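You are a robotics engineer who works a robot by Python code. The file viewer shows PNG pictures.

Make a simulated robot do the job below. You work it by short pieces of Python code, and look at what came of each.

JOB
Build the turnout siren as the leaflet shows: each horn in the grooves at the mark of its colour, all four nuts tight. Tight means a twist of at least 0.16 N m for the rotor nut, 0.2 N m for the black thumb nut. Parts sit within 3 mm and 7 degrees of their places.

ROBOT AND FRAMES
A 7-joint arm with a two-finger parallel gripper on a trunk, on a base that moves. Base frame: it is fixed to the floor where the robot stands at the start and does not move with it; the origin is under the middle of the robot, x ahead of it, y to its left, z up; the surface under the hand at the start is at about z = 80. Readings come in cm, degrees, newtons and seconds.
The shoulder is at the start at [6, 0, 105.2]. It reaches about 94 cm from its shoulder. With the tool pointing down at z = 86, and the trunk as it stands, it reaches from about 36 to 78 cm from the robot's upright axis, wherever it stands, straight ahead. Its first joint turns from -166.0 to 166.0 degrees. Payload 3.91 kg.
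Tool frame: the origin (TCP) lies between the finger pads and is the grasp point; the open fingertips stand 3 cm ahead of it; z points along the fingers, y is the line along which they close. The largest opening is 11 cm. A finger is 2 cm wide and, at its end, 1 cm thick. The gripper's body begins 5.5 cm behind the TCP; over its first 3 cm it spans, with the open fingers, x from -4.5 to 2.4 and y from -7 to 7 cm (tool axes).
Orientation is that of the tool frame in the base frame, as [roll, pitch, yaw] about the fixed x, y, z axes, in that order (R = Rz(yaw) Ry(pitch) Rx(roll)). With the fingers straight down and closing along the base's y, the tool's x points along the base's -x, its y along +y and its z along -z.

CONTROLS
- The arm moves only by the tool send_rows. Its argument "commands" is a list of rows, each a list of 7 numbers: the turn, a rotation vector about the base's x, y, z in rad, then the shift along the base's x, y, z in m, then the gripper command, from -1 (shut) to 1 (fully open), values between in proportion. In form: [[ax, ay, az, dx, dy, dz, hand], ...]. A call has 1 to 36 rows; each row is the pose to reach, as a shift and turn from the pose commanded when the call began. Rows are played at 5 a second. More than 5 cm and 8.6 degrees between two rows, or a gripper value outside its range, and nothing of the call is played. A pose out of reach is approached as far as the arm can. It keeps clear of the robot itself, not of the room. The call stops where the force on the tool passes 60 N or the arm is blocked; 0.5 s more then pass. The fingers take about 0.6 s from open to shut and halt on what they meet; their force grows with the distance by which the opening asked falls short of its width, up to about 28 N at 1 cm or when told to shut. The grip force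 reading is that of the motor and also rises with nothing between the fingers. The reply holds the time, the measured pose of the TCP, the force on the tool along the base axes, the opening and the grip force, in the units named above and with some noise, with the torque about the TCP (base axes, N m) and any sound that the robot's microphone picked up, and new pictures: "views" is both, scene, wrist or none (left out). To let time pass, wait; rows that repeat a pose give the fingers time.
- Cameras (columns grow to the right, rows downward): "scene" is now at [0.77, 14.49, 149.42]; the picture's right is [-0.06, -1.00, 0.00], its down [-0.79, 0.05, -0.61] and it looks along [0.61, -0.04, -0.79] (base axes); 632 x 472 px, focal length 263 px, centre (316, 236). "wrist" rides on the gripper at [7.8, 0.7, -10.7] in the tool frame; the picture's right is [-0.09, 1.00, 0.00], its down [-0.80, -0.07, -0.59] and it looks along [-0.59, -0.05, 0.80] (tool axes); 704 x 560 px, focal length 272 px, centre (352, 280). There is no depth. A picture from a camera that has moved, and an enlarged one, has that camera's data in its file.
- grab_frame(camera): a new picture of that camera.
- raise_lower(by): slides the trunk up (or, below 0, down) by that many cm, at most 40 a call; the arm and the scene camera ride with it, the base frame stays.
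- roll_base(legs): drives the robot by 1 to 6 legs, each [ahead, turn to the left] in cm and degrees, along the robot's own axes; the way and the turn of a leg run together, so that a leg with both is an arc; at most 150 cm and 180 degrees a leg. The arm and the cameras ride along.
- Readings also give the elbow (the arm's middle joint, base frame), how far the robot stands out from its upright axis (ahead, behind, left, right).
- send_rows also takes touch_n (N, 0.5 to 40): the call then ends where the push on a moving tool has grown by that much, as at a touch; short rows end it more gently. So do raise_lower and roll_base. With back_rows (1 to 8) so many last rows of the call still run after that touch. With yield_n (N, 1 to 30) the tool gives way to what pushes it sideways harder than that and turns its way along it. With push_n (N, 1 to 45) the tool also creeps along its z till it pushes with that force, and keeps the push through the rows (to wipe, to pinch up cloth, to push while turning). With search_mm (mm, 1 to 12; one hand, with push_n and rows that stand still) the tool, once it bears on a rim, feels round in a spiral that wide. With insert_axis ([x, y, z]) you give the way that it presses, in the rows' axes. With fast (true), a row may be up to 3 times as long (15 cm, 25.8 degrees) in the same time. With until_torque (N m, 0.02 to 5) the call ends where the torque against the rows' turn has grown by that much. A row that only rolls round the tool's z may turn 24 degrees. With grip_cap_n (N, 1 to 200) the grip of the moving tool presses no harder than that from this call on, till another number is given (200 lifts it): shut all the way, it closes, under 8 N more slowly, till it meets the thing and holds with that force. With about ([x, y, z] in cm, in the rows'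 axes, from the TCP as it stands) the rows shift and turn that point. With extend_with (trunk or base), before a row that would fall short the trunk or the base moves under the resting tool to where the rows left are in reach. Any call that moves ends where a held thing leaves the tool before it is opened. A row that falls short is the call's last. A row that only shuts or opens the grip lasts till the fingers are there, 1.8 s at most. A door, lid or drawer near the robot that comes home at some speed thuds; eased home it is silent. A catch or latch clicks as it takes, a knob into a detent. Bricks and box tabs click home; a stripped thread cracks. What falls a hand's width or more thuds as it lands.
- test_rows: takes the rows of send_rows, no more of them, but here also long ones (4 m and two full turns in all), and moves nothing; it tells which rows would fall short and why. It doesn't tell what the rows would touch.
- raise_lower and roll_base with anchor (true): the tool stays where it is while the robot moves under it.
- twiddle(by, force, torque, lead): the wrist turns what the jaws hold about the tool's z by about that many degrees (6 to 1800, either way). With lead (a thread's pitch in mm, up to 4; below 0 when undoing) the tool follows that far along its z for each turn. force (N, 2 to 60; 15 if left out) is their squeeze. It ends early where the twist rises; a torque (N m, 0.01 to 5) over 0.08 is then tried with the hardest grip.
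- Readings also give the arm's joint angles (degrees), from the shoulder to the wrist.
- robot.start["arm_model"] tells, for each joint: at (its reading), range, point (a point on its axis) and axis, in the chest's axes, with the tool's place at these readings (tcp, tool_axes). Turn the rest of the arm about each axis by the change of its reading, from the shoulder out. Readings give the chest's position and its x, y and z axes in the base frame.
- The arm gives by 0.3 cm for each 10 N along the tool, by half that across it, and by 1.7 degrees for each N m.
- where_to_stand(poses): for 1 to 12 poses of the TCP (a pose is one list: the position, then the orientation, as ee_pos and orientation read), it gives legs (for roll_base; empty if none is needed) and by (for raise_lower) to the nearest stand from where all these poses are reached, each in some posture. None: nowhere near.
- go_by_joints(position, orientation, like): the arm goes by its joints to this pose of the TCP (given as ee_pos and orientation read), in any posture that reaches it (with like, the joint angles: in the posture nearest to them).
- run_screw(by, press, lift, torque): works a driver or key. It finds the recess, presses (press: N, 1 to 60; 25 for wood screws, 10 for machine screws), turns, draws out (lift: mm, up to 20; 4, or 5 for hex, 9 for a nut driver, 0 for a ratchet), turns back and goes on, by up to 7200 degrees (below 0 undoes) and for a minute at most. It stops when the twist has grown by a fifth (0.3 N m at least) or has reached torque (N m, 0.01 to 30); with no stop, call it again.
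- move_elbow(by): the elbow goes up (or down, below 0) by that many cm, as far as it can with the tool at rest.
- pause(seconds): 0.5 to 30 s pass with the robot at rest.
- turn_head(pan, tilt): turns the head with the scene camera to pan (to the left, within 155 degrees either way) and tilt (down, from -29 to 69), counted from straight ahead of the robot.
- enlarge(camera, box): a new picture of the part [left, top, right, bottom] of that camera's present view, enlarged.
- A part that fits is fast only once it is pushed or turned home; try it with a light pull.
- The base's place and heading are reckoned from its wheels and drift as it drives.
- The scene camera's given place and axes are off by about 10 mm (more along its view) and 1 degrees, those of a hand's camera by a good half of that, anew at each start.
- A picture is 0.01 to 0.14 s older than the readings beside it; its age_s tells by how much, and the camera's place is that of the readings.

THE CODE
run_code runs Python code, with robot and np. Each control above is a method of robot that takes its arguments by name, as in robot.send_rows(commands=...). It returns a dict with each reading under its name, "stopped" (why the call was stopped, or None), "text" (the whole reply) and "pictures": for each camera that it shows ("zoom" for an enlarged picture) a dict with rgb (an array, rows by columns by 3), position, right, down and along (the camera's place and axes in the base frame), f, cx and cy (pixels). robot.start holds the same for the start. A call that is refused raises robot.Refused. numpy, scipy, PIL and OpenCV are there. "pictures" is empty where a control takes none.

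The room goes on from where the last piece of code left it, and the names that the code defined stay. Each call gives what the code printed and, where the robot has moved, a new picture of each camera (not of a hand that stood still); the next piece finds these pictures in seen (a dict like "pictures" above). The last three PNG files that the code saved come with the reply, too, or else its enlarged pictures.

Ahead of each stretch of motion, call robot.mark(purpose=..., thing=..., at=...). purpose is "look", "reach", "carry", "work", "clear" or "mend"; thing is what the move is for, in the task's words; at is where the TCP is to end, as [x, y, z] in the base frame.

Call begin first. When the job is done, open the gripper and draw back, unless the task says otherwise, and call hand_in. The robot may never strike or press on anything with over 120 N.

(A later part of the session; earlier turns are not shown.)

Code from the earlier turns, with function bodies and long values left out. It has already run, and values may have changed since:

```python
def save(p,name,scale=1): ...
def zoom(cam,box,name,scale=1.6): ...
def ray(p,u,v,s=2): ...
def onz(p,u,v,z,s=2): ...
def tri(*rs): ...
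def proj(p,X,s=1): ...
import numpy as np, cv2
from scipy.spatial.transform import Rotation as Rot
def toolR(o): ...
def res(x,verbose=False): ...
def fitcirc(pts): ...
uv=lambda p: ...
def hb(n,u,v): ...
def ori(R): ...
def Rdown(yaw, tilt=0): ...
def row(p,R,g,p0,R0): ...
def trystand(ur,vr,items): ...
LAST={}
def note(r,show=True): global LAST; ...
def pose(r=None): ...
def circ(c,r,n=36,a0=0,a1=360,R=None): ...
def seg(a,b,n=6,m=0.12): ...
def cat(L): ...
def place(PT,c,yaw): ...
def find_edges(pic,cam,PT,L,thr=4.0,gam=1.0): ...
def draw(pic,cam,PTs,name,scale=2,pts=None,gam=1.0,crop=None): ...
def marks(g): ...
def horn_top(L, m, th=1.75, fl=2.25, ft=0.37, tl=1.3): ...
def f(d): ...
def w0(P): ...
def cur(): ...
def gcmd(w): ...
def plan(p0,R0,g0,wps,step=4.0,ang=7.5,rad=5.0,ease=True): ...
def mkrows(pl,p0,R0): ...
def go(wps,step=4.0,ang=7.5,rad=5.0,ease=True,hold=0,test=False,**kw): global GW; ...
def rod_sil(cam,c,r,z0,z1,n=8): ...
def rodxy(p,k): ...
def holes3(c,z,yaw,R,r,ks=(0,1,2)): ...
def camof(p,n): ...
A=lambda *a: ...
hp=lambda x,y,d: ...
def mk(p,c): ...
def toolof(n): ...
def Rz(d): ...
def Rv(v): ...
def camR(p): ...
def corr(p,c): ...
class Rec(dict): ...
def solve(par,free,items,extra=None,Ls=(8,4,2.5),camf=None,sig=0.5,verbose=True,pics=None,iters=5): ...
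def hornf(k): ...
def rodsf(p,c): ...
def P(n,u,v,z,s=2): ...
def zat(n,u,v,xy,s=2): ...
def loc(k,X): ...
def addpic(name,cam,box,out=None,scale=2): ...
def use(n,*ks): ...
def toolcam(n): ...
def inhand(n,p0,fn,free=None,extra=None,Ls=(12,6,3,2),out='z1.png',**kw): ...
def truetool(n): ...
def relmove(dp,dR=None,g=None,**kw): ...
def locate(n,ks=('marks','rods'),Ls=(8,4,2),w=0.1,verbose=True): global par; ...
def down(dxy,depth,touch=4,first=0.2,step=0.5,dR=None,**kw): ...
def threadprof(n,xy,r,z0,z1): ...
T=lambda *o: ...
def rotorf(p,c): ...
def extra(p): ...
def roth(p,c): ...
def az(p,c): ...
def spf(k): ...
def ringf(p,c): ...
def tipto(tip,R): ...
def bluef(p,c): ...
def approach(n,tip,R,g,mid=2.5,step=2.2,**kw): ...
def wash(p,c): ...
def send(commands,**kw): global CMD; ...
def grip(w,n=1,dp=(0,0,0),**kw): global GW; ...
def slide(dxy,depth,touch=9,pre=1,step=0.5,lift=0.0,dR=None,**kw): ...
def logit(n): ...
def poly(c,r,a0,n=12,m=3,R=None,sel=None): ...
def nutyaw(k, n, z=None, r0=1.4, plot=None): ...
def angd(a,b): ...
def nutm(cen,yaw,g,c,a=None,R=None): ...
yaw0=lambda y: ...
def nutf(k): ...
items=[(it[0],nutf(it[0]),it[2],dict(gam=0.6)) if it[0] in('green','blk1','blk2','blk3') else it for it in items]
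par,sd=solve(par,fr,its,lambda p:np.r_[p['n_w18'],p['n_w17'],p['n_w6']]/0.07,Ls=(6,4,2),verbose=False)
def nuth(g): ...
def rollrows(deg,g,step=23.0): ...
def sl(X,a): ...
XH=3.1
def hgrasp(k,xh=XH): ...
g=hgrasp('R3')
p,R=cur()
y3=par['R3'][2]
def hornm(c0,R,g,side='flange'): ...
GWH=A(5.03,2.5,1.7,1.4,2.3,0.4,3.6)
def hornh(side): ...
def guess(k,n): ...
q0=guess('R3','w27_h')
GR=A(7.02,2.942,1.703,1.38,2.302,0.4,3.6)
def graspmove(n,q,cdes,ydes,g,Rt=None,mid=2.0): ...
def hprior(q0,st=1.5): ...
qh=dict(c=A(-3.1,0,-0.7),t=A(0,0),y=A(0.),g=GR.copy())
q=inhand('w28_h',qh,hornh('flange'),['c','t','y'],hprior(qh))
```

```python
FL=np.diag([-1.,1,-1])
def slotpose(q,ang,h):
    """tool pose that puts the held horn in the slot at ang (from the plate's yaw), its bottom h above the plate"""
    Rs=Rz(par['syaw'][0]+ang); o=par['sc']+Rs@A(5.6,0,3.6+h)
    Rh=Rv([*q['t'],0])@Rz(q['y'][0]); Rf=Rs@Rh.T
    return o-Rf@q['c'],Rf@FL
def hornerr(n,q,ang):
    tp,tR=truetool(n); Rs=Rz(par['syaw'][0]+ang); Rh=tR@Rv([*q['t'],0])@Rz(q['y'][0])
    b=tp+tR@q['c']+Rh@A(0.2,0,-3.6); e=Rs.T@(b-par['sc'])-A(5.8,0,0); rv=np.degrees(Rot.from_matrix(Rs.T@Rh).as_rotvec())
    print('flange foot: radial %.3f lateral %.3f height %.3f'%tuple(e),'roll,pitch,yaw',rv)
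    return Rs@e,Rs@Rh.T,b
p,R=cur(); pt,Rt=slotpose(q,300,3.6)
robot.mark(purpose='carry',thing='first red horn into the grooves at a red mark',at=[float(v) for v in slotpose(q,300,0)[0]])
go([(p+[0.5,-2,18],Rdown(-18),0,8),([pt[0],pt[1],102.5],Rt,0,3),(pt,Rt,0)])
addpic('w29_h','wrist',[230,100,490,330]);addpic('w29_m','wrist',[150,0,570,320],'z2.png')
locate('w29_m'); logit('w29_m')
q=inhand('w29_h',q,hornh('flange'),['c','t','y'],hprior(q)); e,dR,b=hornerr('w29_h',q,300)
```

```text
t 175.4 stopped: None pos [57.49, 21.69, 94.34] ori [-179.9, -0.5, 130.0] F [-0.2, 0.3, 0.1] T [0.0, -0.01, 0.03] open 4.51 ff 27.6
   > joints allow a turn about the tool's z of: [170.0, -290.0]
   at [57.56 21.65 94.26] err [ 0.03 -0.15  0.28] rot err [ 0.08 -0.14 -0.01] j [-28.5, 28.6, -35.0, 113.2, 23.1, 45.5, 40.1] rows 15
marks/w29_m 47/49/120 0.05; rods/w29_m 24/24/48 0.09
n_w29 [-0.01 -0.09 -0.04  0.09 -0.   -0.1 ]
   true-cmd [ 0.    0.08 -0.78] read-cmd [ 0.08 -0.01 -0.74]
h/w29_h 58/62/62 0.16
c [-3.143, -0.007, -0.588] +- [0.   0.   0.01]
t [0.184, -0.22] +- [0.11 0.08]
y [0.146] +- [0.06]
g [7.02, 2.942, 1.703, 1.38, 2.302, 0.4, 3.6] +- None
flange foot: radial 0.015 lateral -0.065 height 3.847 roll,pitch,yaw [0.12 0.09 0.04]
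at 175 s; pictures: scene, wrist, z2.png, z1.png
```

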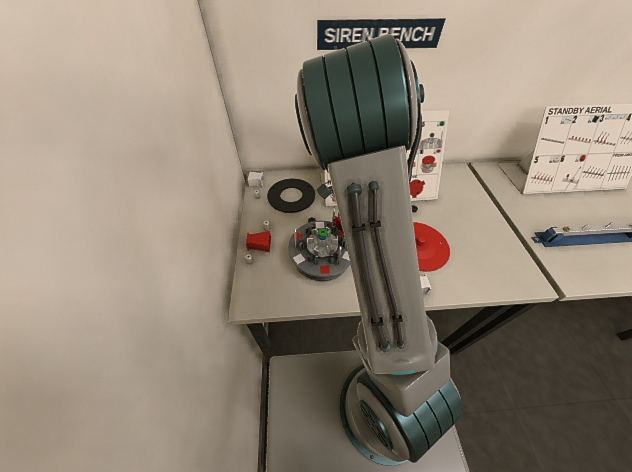

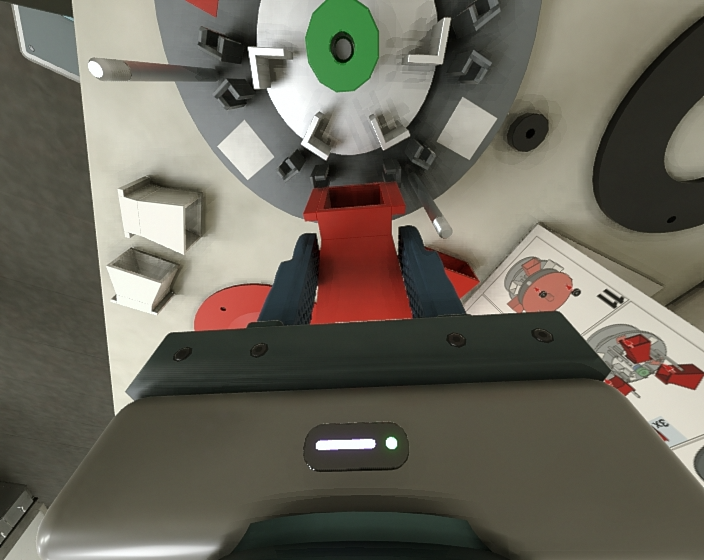

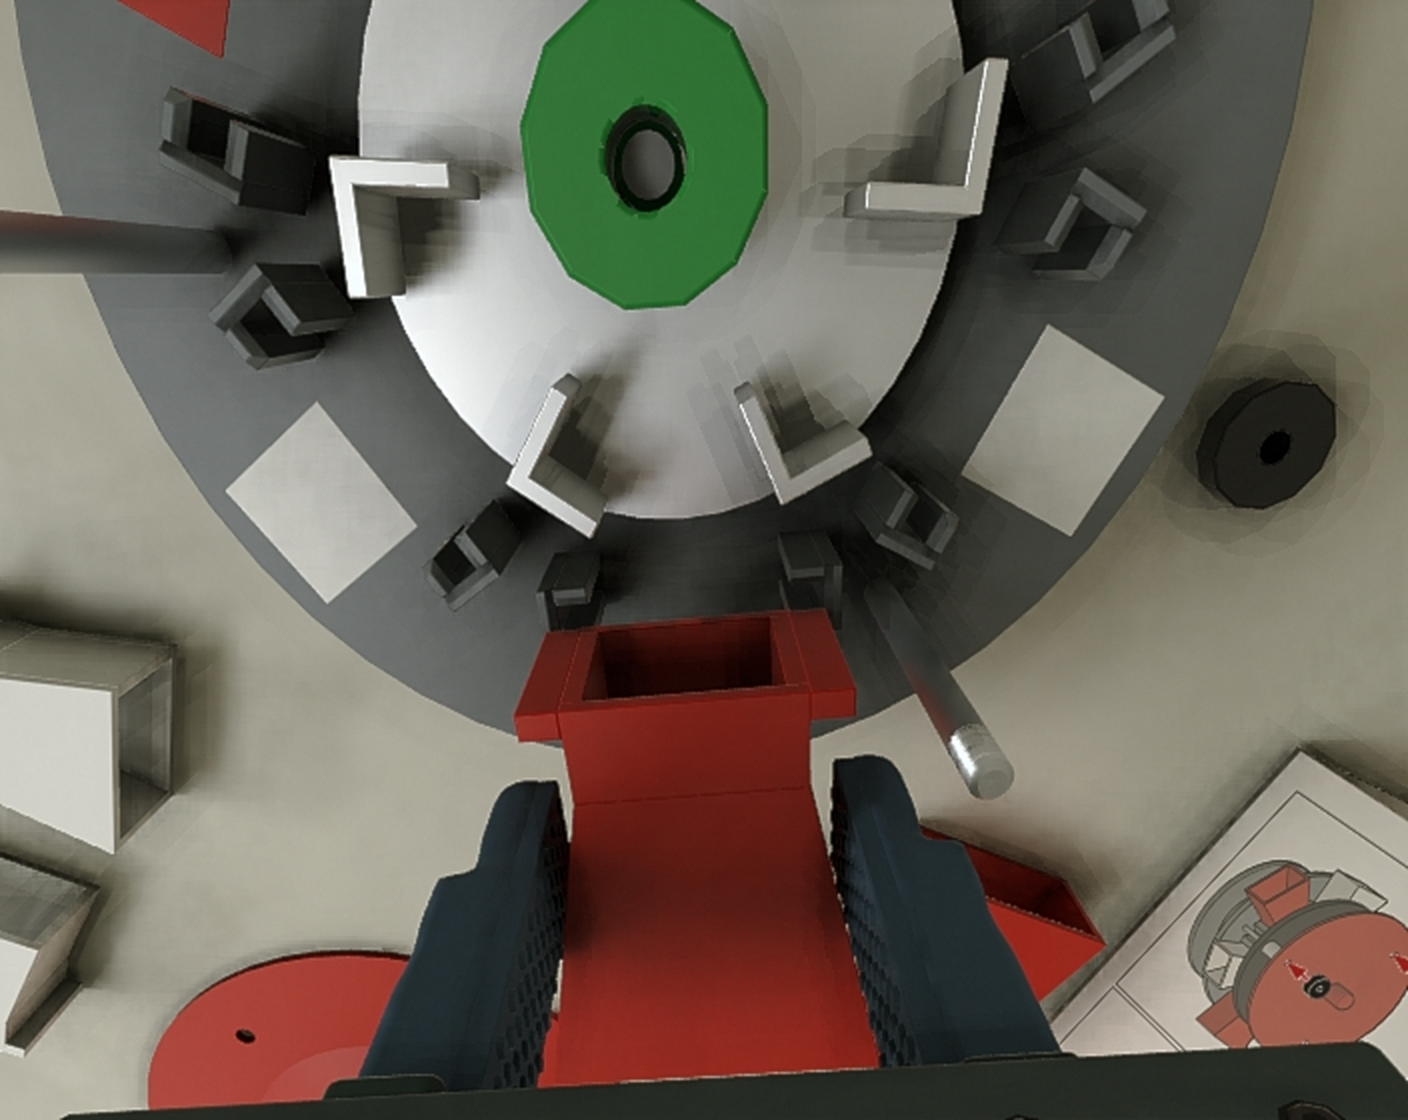

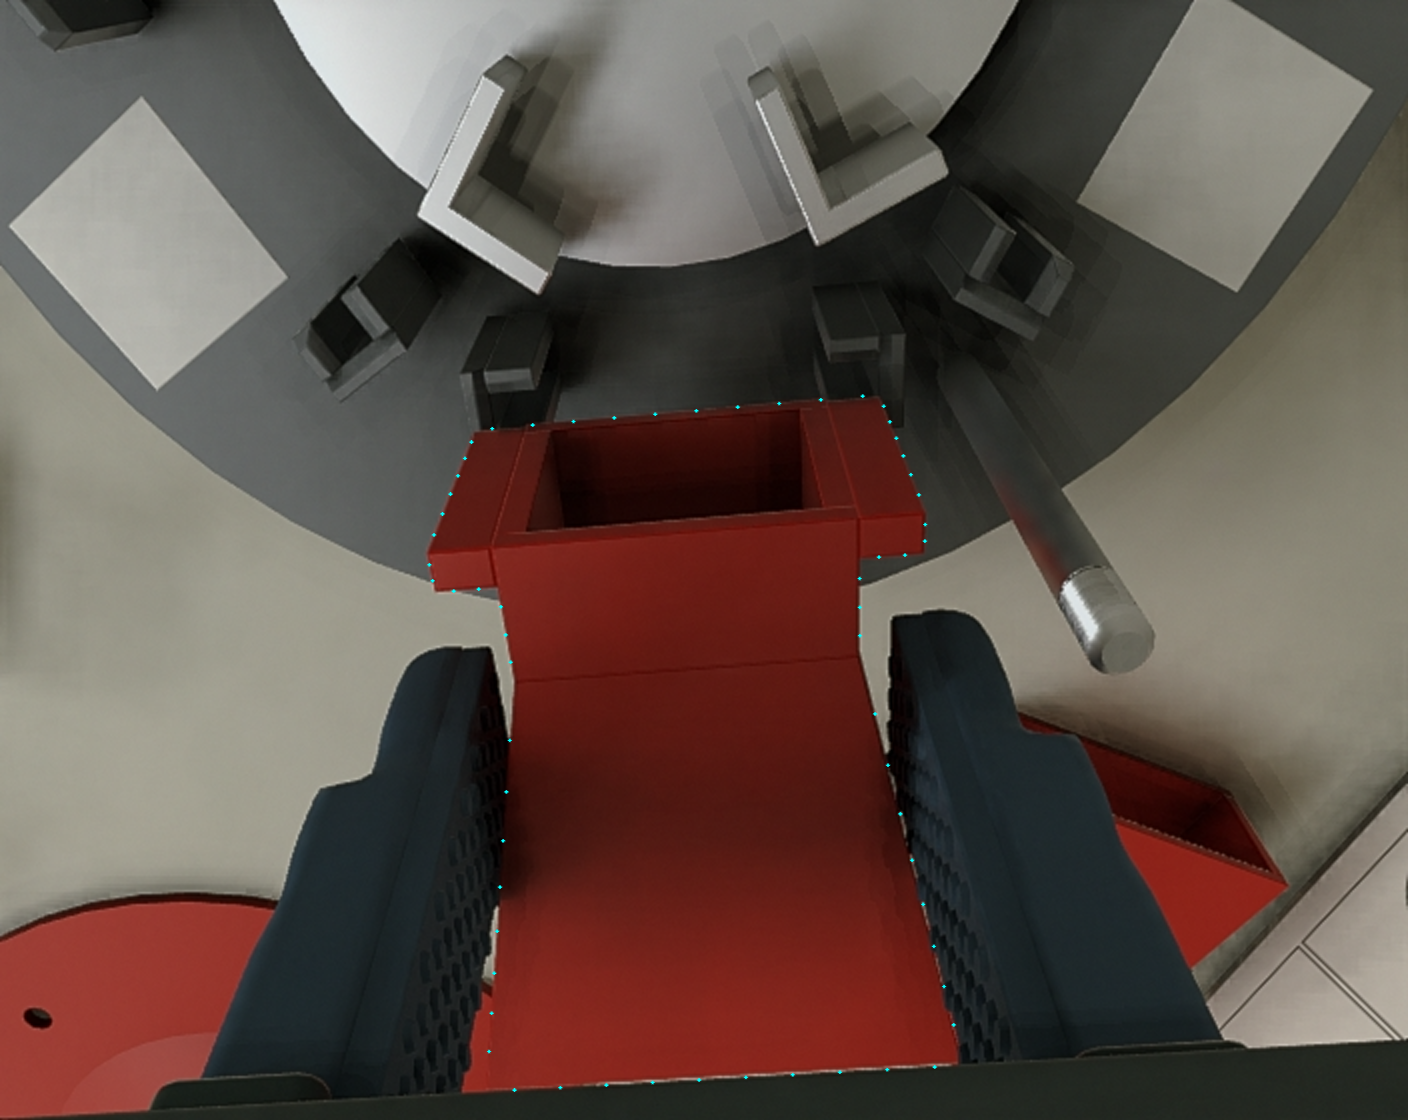

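```python
slide(-e[:2]*0.7,e[2]+0.2,touch=8,lift=-0.3)
addpic('w30_h','wrist',[230,100,490,330]);addpic('w30_m','wrist',[100,0,620,320])
locate('w30_m'); logit('w30_m')
q=inhand('w30_h',q,hornh('flange'),['c','t','y'],hprior(q)); e,dR,b=hornerr('w30_h',q,300)
```

```text
t 178.2 stopped: stopped in row 10: the force on the tool changed by as much as was asked; the commanded pose now lies on the row's line, as far along as the tool got pos [57.42, 21.66, 90.44] ori [-180.0, -0.3, 130.2] F [1.5, -0.9, 1.6] T [-0.04, -0.01, 0.01] open 4.51 ff 27.5
   > joints allow a turn about the tool's z of: [170.0, -290.0]
   > stopped in row 10: the force on the tool changed by as much as was asked; the commanded pose now lies on the row's line, as far along as the tool got
   at [57.52 21.84 90.36] moved [-0.04  0.19 -3.9 ]
marks/w30_m 45/45/120 0.10; rods/w30_m 21/21/48 0.13
n_w30 [-0.06  0.02 -0.    0.08 -0.05 -0.05]
   true-cmd [-0.04  0.1  -0.74] read-cmd [ 0.01  0.14 -0.74]
h/w30_h 47/50/62 0.18
c [-3.144, -0.012, -0.568] +- [0.01 0.   0.01]
t [0.086, -0.08] +- [0.2  0.09]
y [0.203] +- [0.06]
g [7.02, 2.942, 1.703, 1.38, 2.302, 0.4, 3.6] +- None
flange foot: radial -0.042 lateral -0.052 height -0.004 roll,pitch,yaw [0.1  0.15 0.14]
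at 178 s; pictures: scene, wrist, z1.png
```

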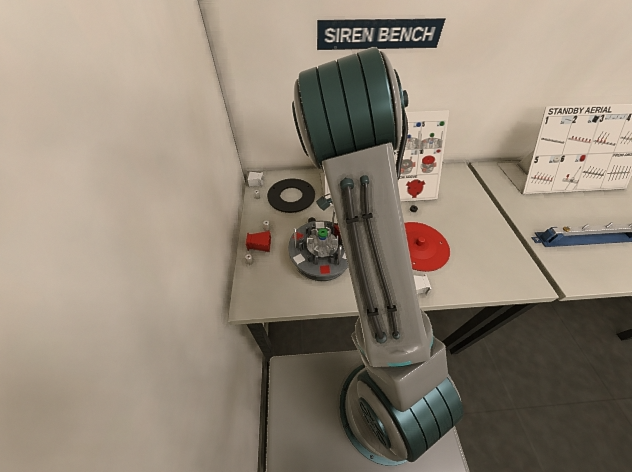

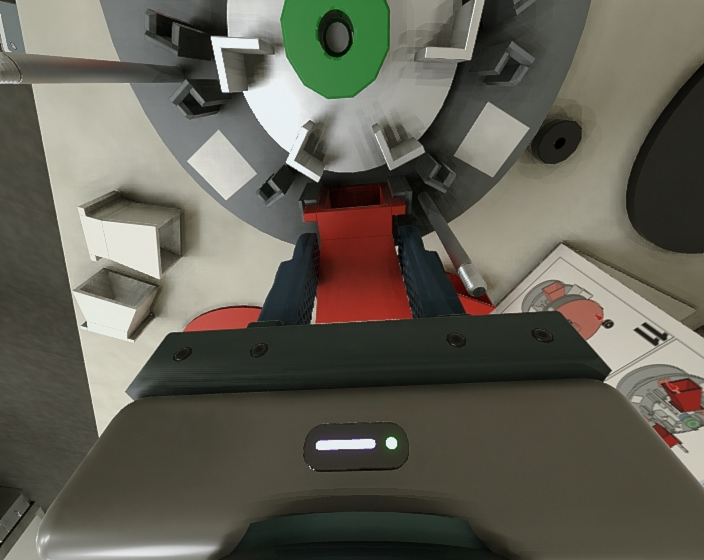

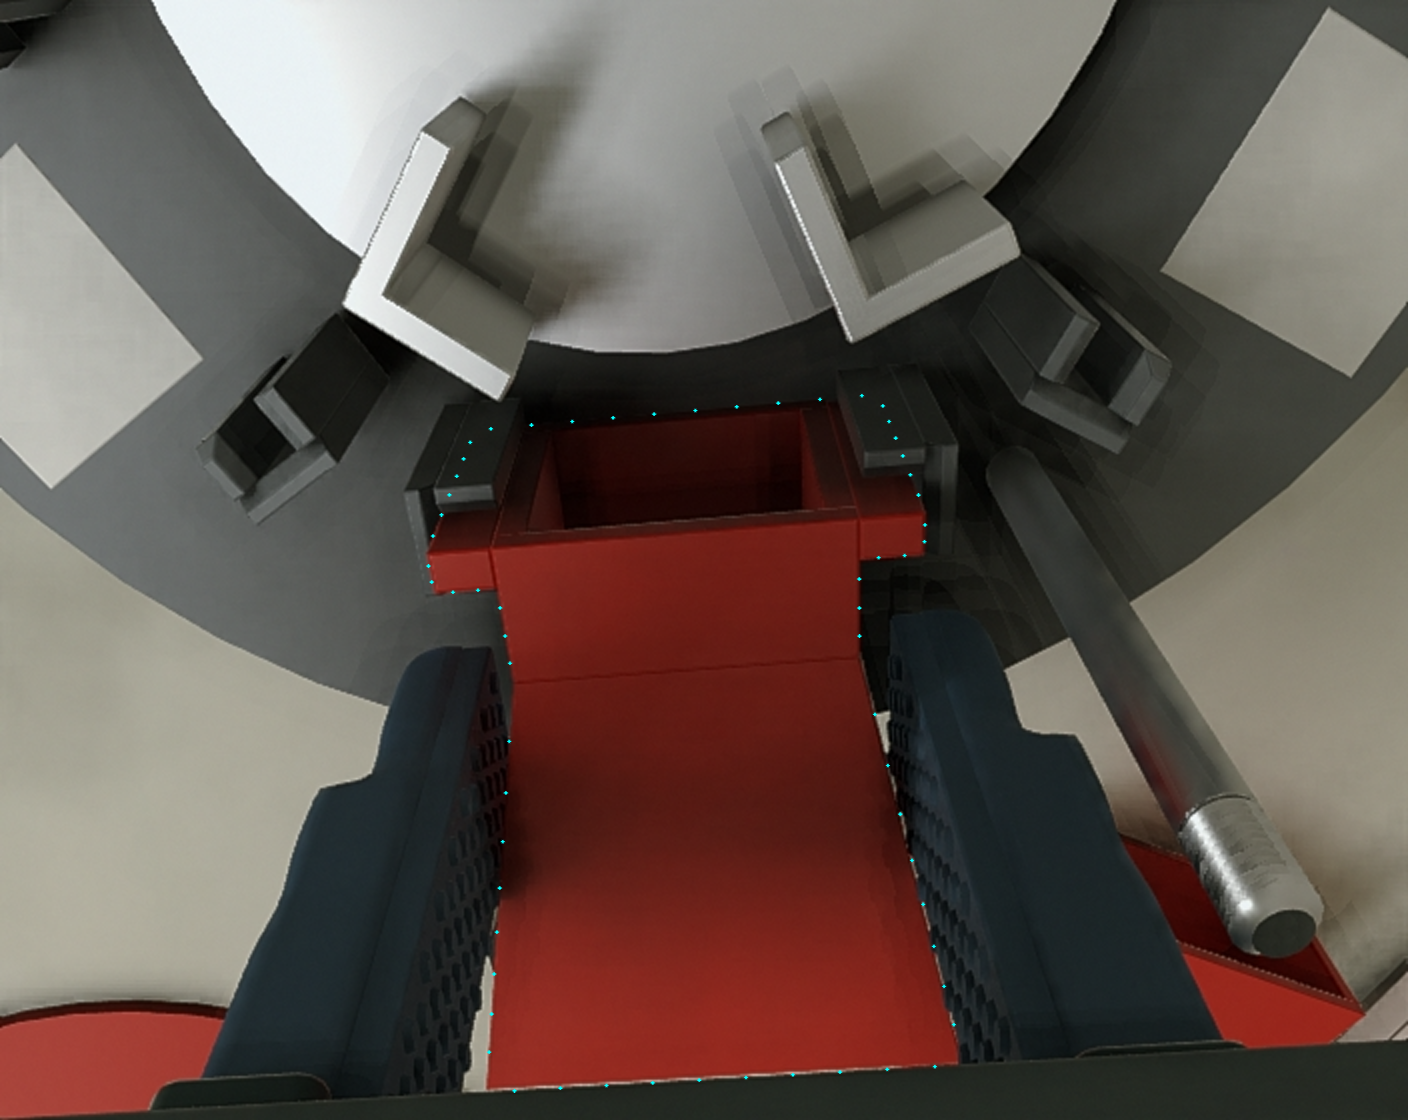

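```python
g=hgrasp('R1'); p,R=cur(); y1=par['R1'][2]
robot.mark(purpose='clear',thing='first red horn',at=[float(p[0]),float(p[1]),100])
grip(5.6)
robot.mark(purpose='reach',thing='second red horn',at=[float(g[0]),float(g[1]),84.3])
go([(p+[0,0,8.3],R,5.7,1.0),(p+[1.5,-0.7,11],Rdown(-25),5.8,2),([g[0]-2,g[1]+0.5,100.5],Rdown(75),6.2,3),([g[0],g[1],94],Rdown(y1),6.2,2),([g[0],g[1],89.5],Rdown(y1),6.2)],ang=8.3)
addpic('w31_h','wrist',[230,60,490,300]);addpic('w31_m','wrist',[380,0,704,330]); addpic('s31','scene',[280,195,380,290],'z2.png')
q0=guess('R1','w31_h'); q=inhand('w31_h',q0,hornh('flange'),['c','t','y'],hprior(q0,0.1))
```

```text
t 178.8 stopped: None pos [57.38, 21.66, 90.33] ori [-180.0, -0.3, 130.2] F [-0.4, -0.3, -0.3] T [-0.03, 0.0, -0.03] open 5.61 ff 0.0
   > mean force: [0.33, -0.36, 0.02]
   > joints allow a turn about the tool's z of: [170.0, -290.0]
t 184.0 stopped: None pos [70.29, 17.55, 89.67] ori [-179.8, -0.3, -76.6] F [-0.2, -0.4, -0.1] T [0.0, 0.0, 0.01] open 6.19 ff 0.1
   > joints allow a turn about the tool's z of: [310.0, -110.0]
   at [70.31 17.64 89.66] err [0.03 0.09 0.16] rot err [-0.2  -0.02 -0.14] j [4.1, 43.2, -2.6, 87.9, 2.0, 48.8, -100.8] rows 24
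h/w31_h 62/62/62 0.09
c [-3.108, 0.038, -6.054] +- [0.01 0.   0.01]
t [-0.053, -0.211] +- [0.09 0.08]
y [0.101] +- [0.06]
g [7.02, 2.942, 1.703, 1.38, 2.302, 0.4, 3.6] +- None
at 184 s; pictures: scene, wrist, z2.png, z1.png
```

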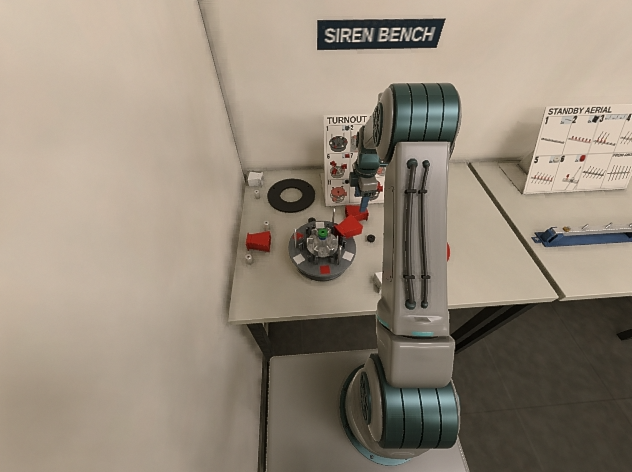

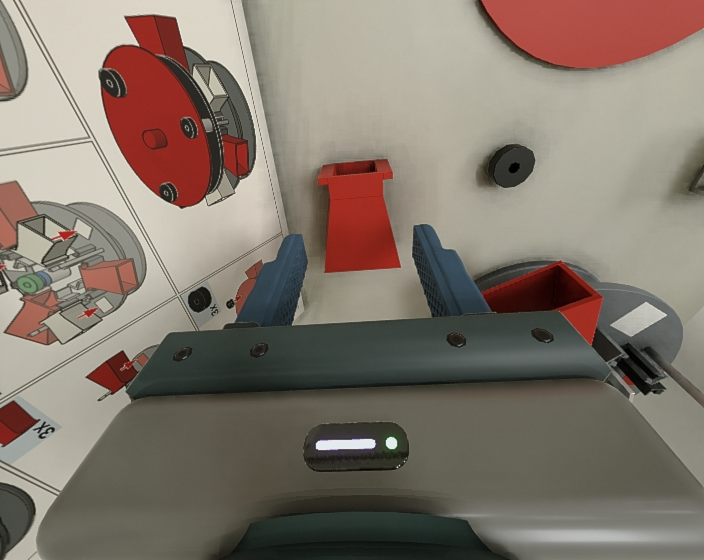

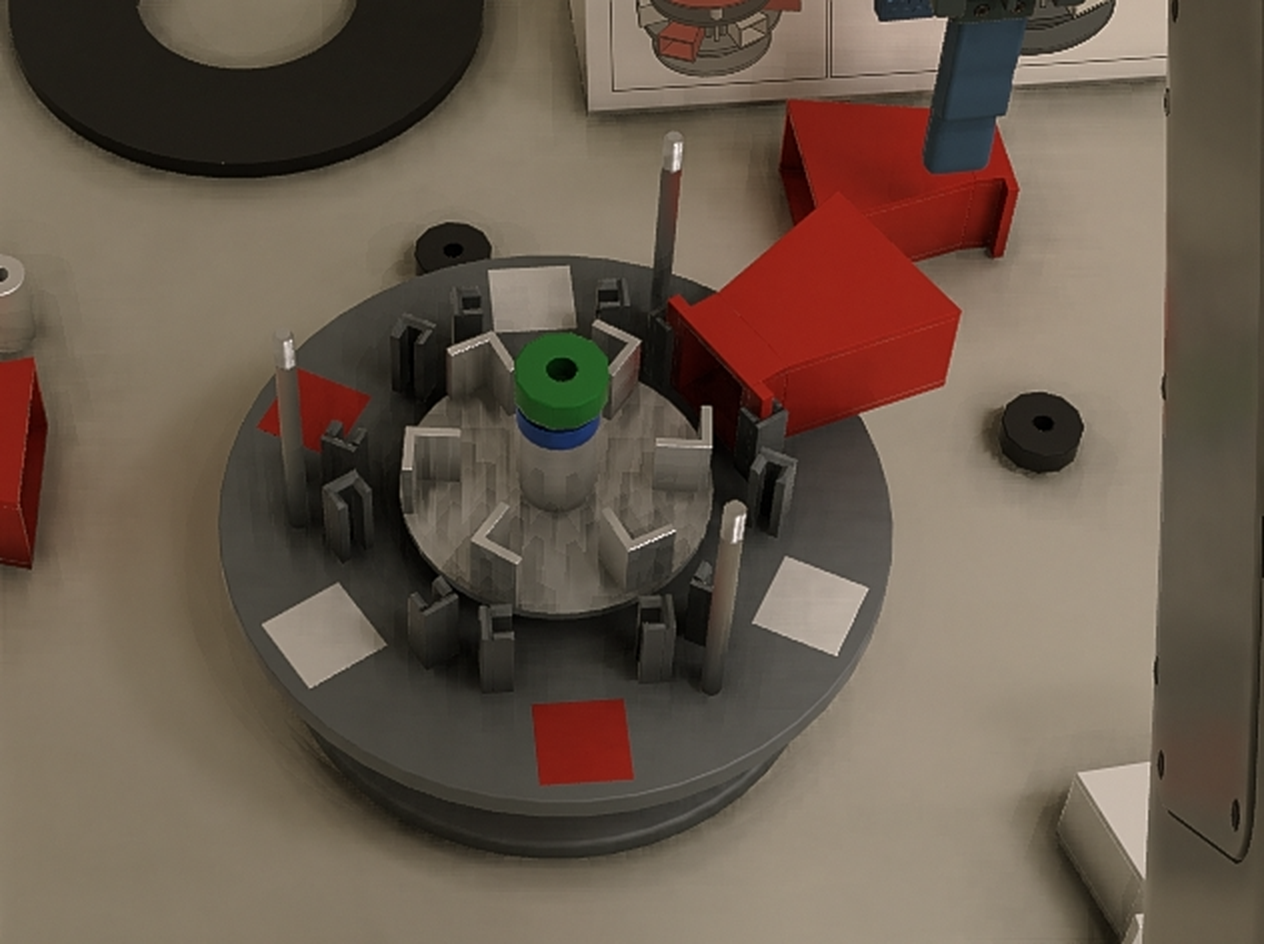

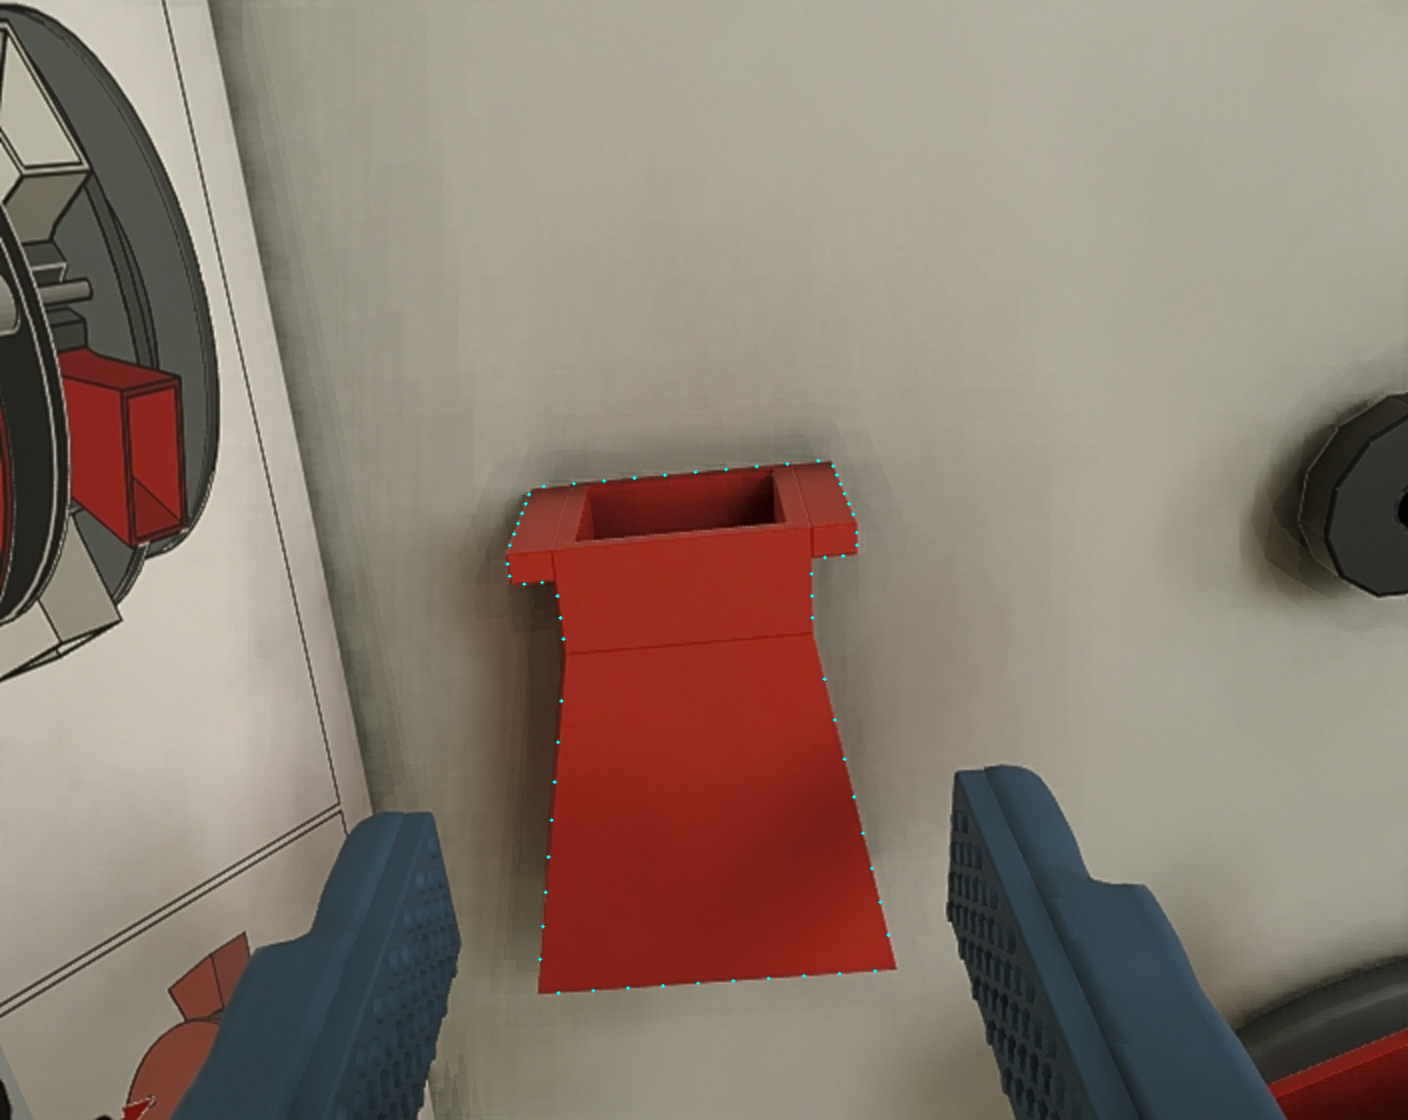

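```python
def checkbase(n):
    its=[(it[0],it[1],[n]) for it in items if it[0] in('marks','rods')]
    z0=par['sc'][2]; pp,s=solve(par,['sc','syaw'],its,lambda p:A((p['sc'][2]-z0)/0.001),Ls=(5,2)); print('base moved by',pp['sc']-par['sc'],pp['syaw']-par['syaw'])
checkbase('s31')
graspmove('w31_h',q,(-3.1,0,-0.65),0,5.8)
grip(0)
addpic('w32_h','wrist',[230,100,490,330])
q=inhand('w32_h',qh,hornh('flange'),['c','t','y'],hprior(qh))
p,R=cur(); pt,Rt=slotpose(q,60,3.5)
robot.mark(purpose='carry',thing='second red horn into the grooves at a red mark',at=[float(v) for v in slotpose(q,60,0)[0]])
go([(p+[-0.5,0.5,19],Rdown(98),0,7),([pt[0],pt[1],102.5],Rt,0,3),(pt,Rt,0)])
addpic('w33_h','wrist',[230,100,490,330]);addpic('w33_m','wrist',[100,0,620,320])
locate('w33_m'); logit('w33_m')
q=inhand('w33_h',q,hornh('flange'),['c','t','y'],hprior(q)); e,dR,b=hornerr('w33_h',q,60)
```

```text
marks/s31 96/101/120 0.10; rods/s31 47/48/48 0.19
base moved by [ 0.02 -0.02  0.  ] [-0.03]
d [-0.04 -0.04 -5.39] yaw -256.43098931917524
t 185.4 stopped: None pos [70.4, 17.56, 84.32] ori [-179.7, 0.2, -76.1] F [-0.2, 0.5, 0.6] T [0.03, 0.0, 0.04] open 5.78 ff 0.1
   > joints allow a turn about the tool's z of: [310.0, -110.0]
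   at [70.53 17.61 84.21] err [ 0.26  0.01 -0.06] rot err [ 0.25 -0.03  0.44] j [5.0, 48.5, -1.5, 88.0, 2.0, 43.4, -101.4] rows 5
t 186.3 stopped: None pos [70.41, 17.57, 84.32] ori [-179.8, 0.2, -76.1] F [0.1, -0.7, 0.0] T [-0.02, 0.03, -0.03] open 4.47 ff 27.9
   > mean force: [-0.24, 0.18, 0.33]
   > joints allow a turn about the tool's z of: [310.0, -110.0]
h/w32_h 54/62/62 0.45
c [-3.167, 0.081, -0.6] +- [0.01 0.   0.01]
t [-0.395, -0.353] +- [0.14 0.11]
y [-0.81] +- [0.07]
g [7.02, 2.942, 1.703, 1.38, 2.302, 0.4, 3.6] +- None
t 189.8 stopped: None pos [54.44, 36.69, 93.77] ori [179.9, -0.5, -109.2] F [0.0, 0.5, -0.1] T [0.0, 0.03, 0.01] open 4.47 ff 28.0
   > joints allow a turn about the tool's z of: [270.0, -180.0]
   at [54.68 36.88 93.77] err [-0.18  0.16 -0.12] rot err [-0.08 -0.13 -0.11] j [-22.7, 27.8, -4.4, 108.6, 2.6, 44.1, -44.1] rows 15
marks/w33_m 42/42/120 0.07; rods/w33_m 30/32/48 0.13
n_w33 [ 0.11 -0.17 -0.04 -0.03 -0.08 -0.04]
   true-cmd [-0.19  0.25 -0.75] read-cmd [-0.04  0.36 -0.68]
h/w33_h 55/62/62 0.45
c [-3.166, 0.079, -0.577] +- [0.01 0.   0.01]
t [-0.101, -0.049] +- [0.13 0.1 ]
y [-0.814] +- [0.07]
g [7.02, 2.942, 1.703, 1.38, 2.302, 0.4, 3.6] +- None
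flange foot: radial -0.088 lateral 0.334 height 3.341 roll,pitch,yaw [ 0.05  0.32 -0.13]
at 190 s; pictures: scene, wrist, z1.png
```

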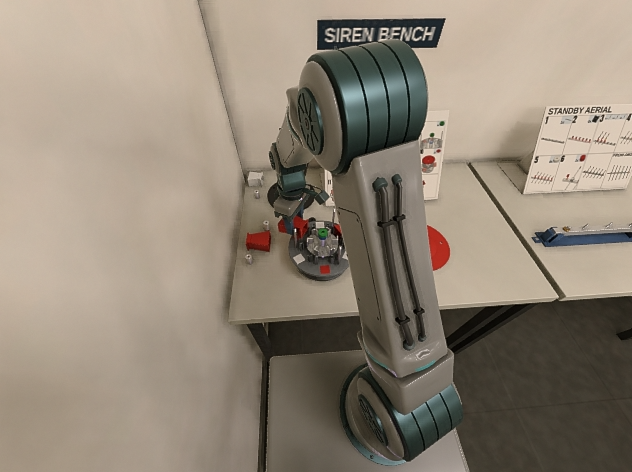

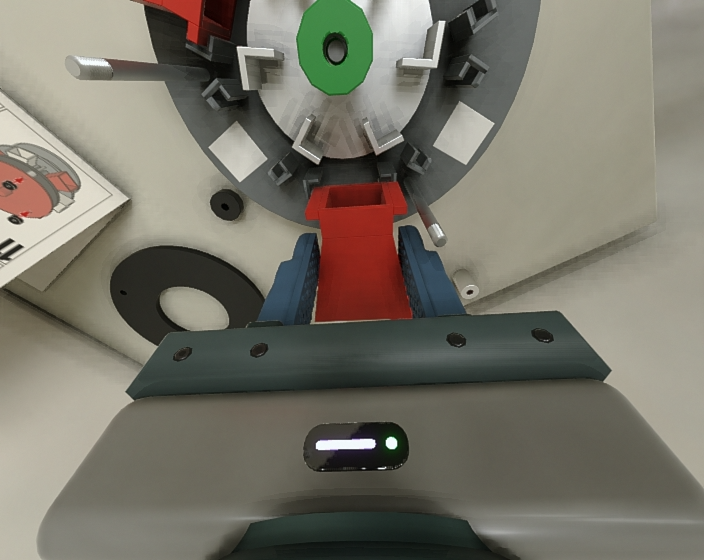

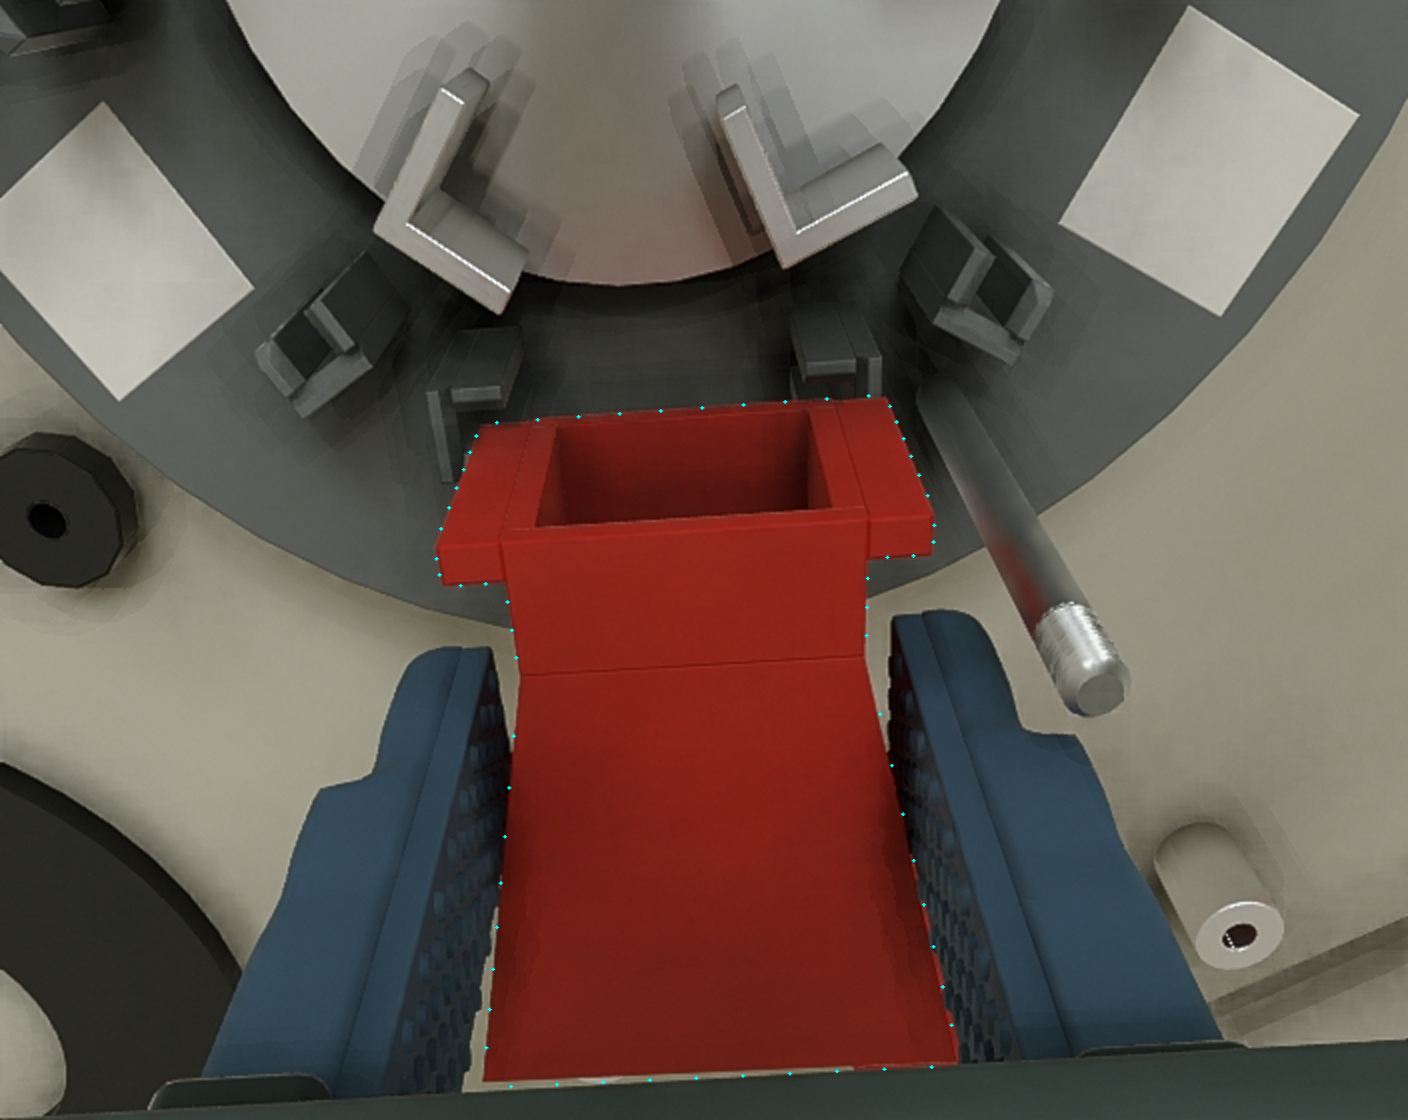

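```python
def hornh(side,mouth=True):
    def f(p,c):
        Pp,Tt=hornm(p['c'],Rv([*p['t'],0])@Rz(p['y'][0]),p['g'],side)
        return (Pp,Tt) if mouth else (Pp[10:],Tt[10:])
    return f
q=inhand('w33_h',q,hornh('flange',False),['c','t','y'],hprior(dict(t=A(0,0)),0.7)); e,dR,b=hornerr('w33_h',q,60)
```

```text
h/w33_h 48/51/52 0.13
c [-3.145, 0.077, -0.616] +- [0.01 0.   0.01]
t [0.023, 0.35] +- [0.13 0.1 ]
y [-0.909] +- [0.06]
g [7.02, 2.942, 1.703, 1.38, 2.302, 0.4, 3.6] +- None
flange foot: radial -0.092 lateral 0.340 height 3.301 roll,pitch,yaw [ 0.17  0.72 -0.22]
at 190 s; pictures: z1.png
```

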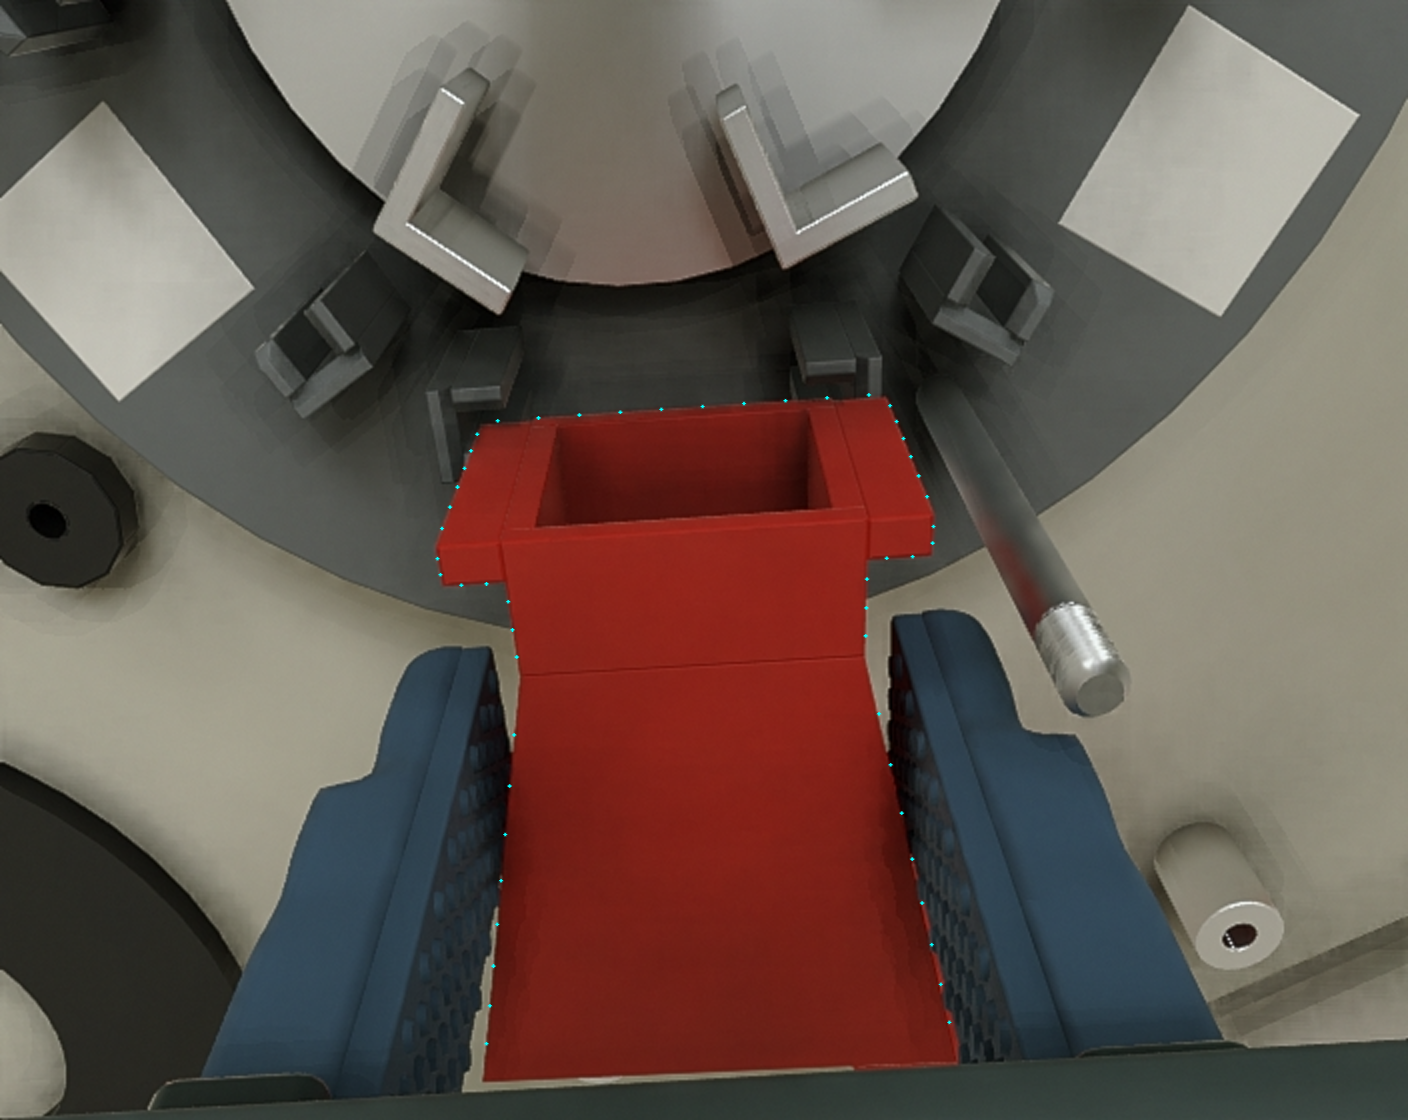

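```python
def hornslide(n,e,dR,b,gain=0.75,rg=0.6,extra=0.2,touch=8,pre=2):
    tp,tR=truetool(n); rv=Rot.from_matrix(dR).as_rotvec()*rg; D=Rot.from_rotvec(rv).as_matrix()
    d=b+D@(tp-b)-tp-gain*A(e[0],e[1],0); print('shift',d,'turn',np.degrees(rv))
    return slide(d[:2],e[2]-d[2]+extra,touch=touch,lift=-0.1,pre=pre,dR=D)
hornslide('w33_h',e,dR,b)
addpic('w34_h','wrist',[230,100,490,330]);addpic('w34_m','wrist',[100,0,620,320])
locate('w34_m'); logit('w34_m')
q=inhand('w34_h',q,hornh('flange',False),['c','t','y'],hprior(q,0.5)); e,dR,b=hornerr('w34_h',q,60)
```

```text
shift [ 0.24 -0.05  0.02] turn [ 0.37 -0.24  0.13]
t 192.1 stopped: None pos [54.88, 36.64, 90.43] ori [-179.8, 0.1, -109.0] F [1.1, 0.1, -0.2] T [-0.01, 0.02, 0.02] open 4.47 ff 27.6
   > joints allow a turn about the tool's z of: [270.0, -180.0]
   at [54.94 36.62 90.37] moved [ 0.27 -0.26 -3.4 ]
marks/w34_m 40/40/120 0.08; rods/w34_m 21/21/48 0.13
n_w34 [ 0.05  0.11 -0.01  0.04  0.03 -0.01]
   true-cmd [-0.03  0.24 -0.54] read-cmd [-0.01  0.15 -0.61]
h/w34_h 44/46/52 0.22
c [-3.147, 0.076, -0.615] +- [0.01 0.   0.01]
t [0.247, -1.174] +- [0.24 0.1 ]
y [-0.784] +- [0.06]
g [7.02, 2.942, 1.703, 1.38, 2.302, 0.4, 3.6] +- None
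flange foot: radial 0.115 lateral -0.040 height 0.009 roll,pitch,yaw [ 0.32 -1.3  -0.12]
at 192 s; pictures: scene, wrist, z1.png
```

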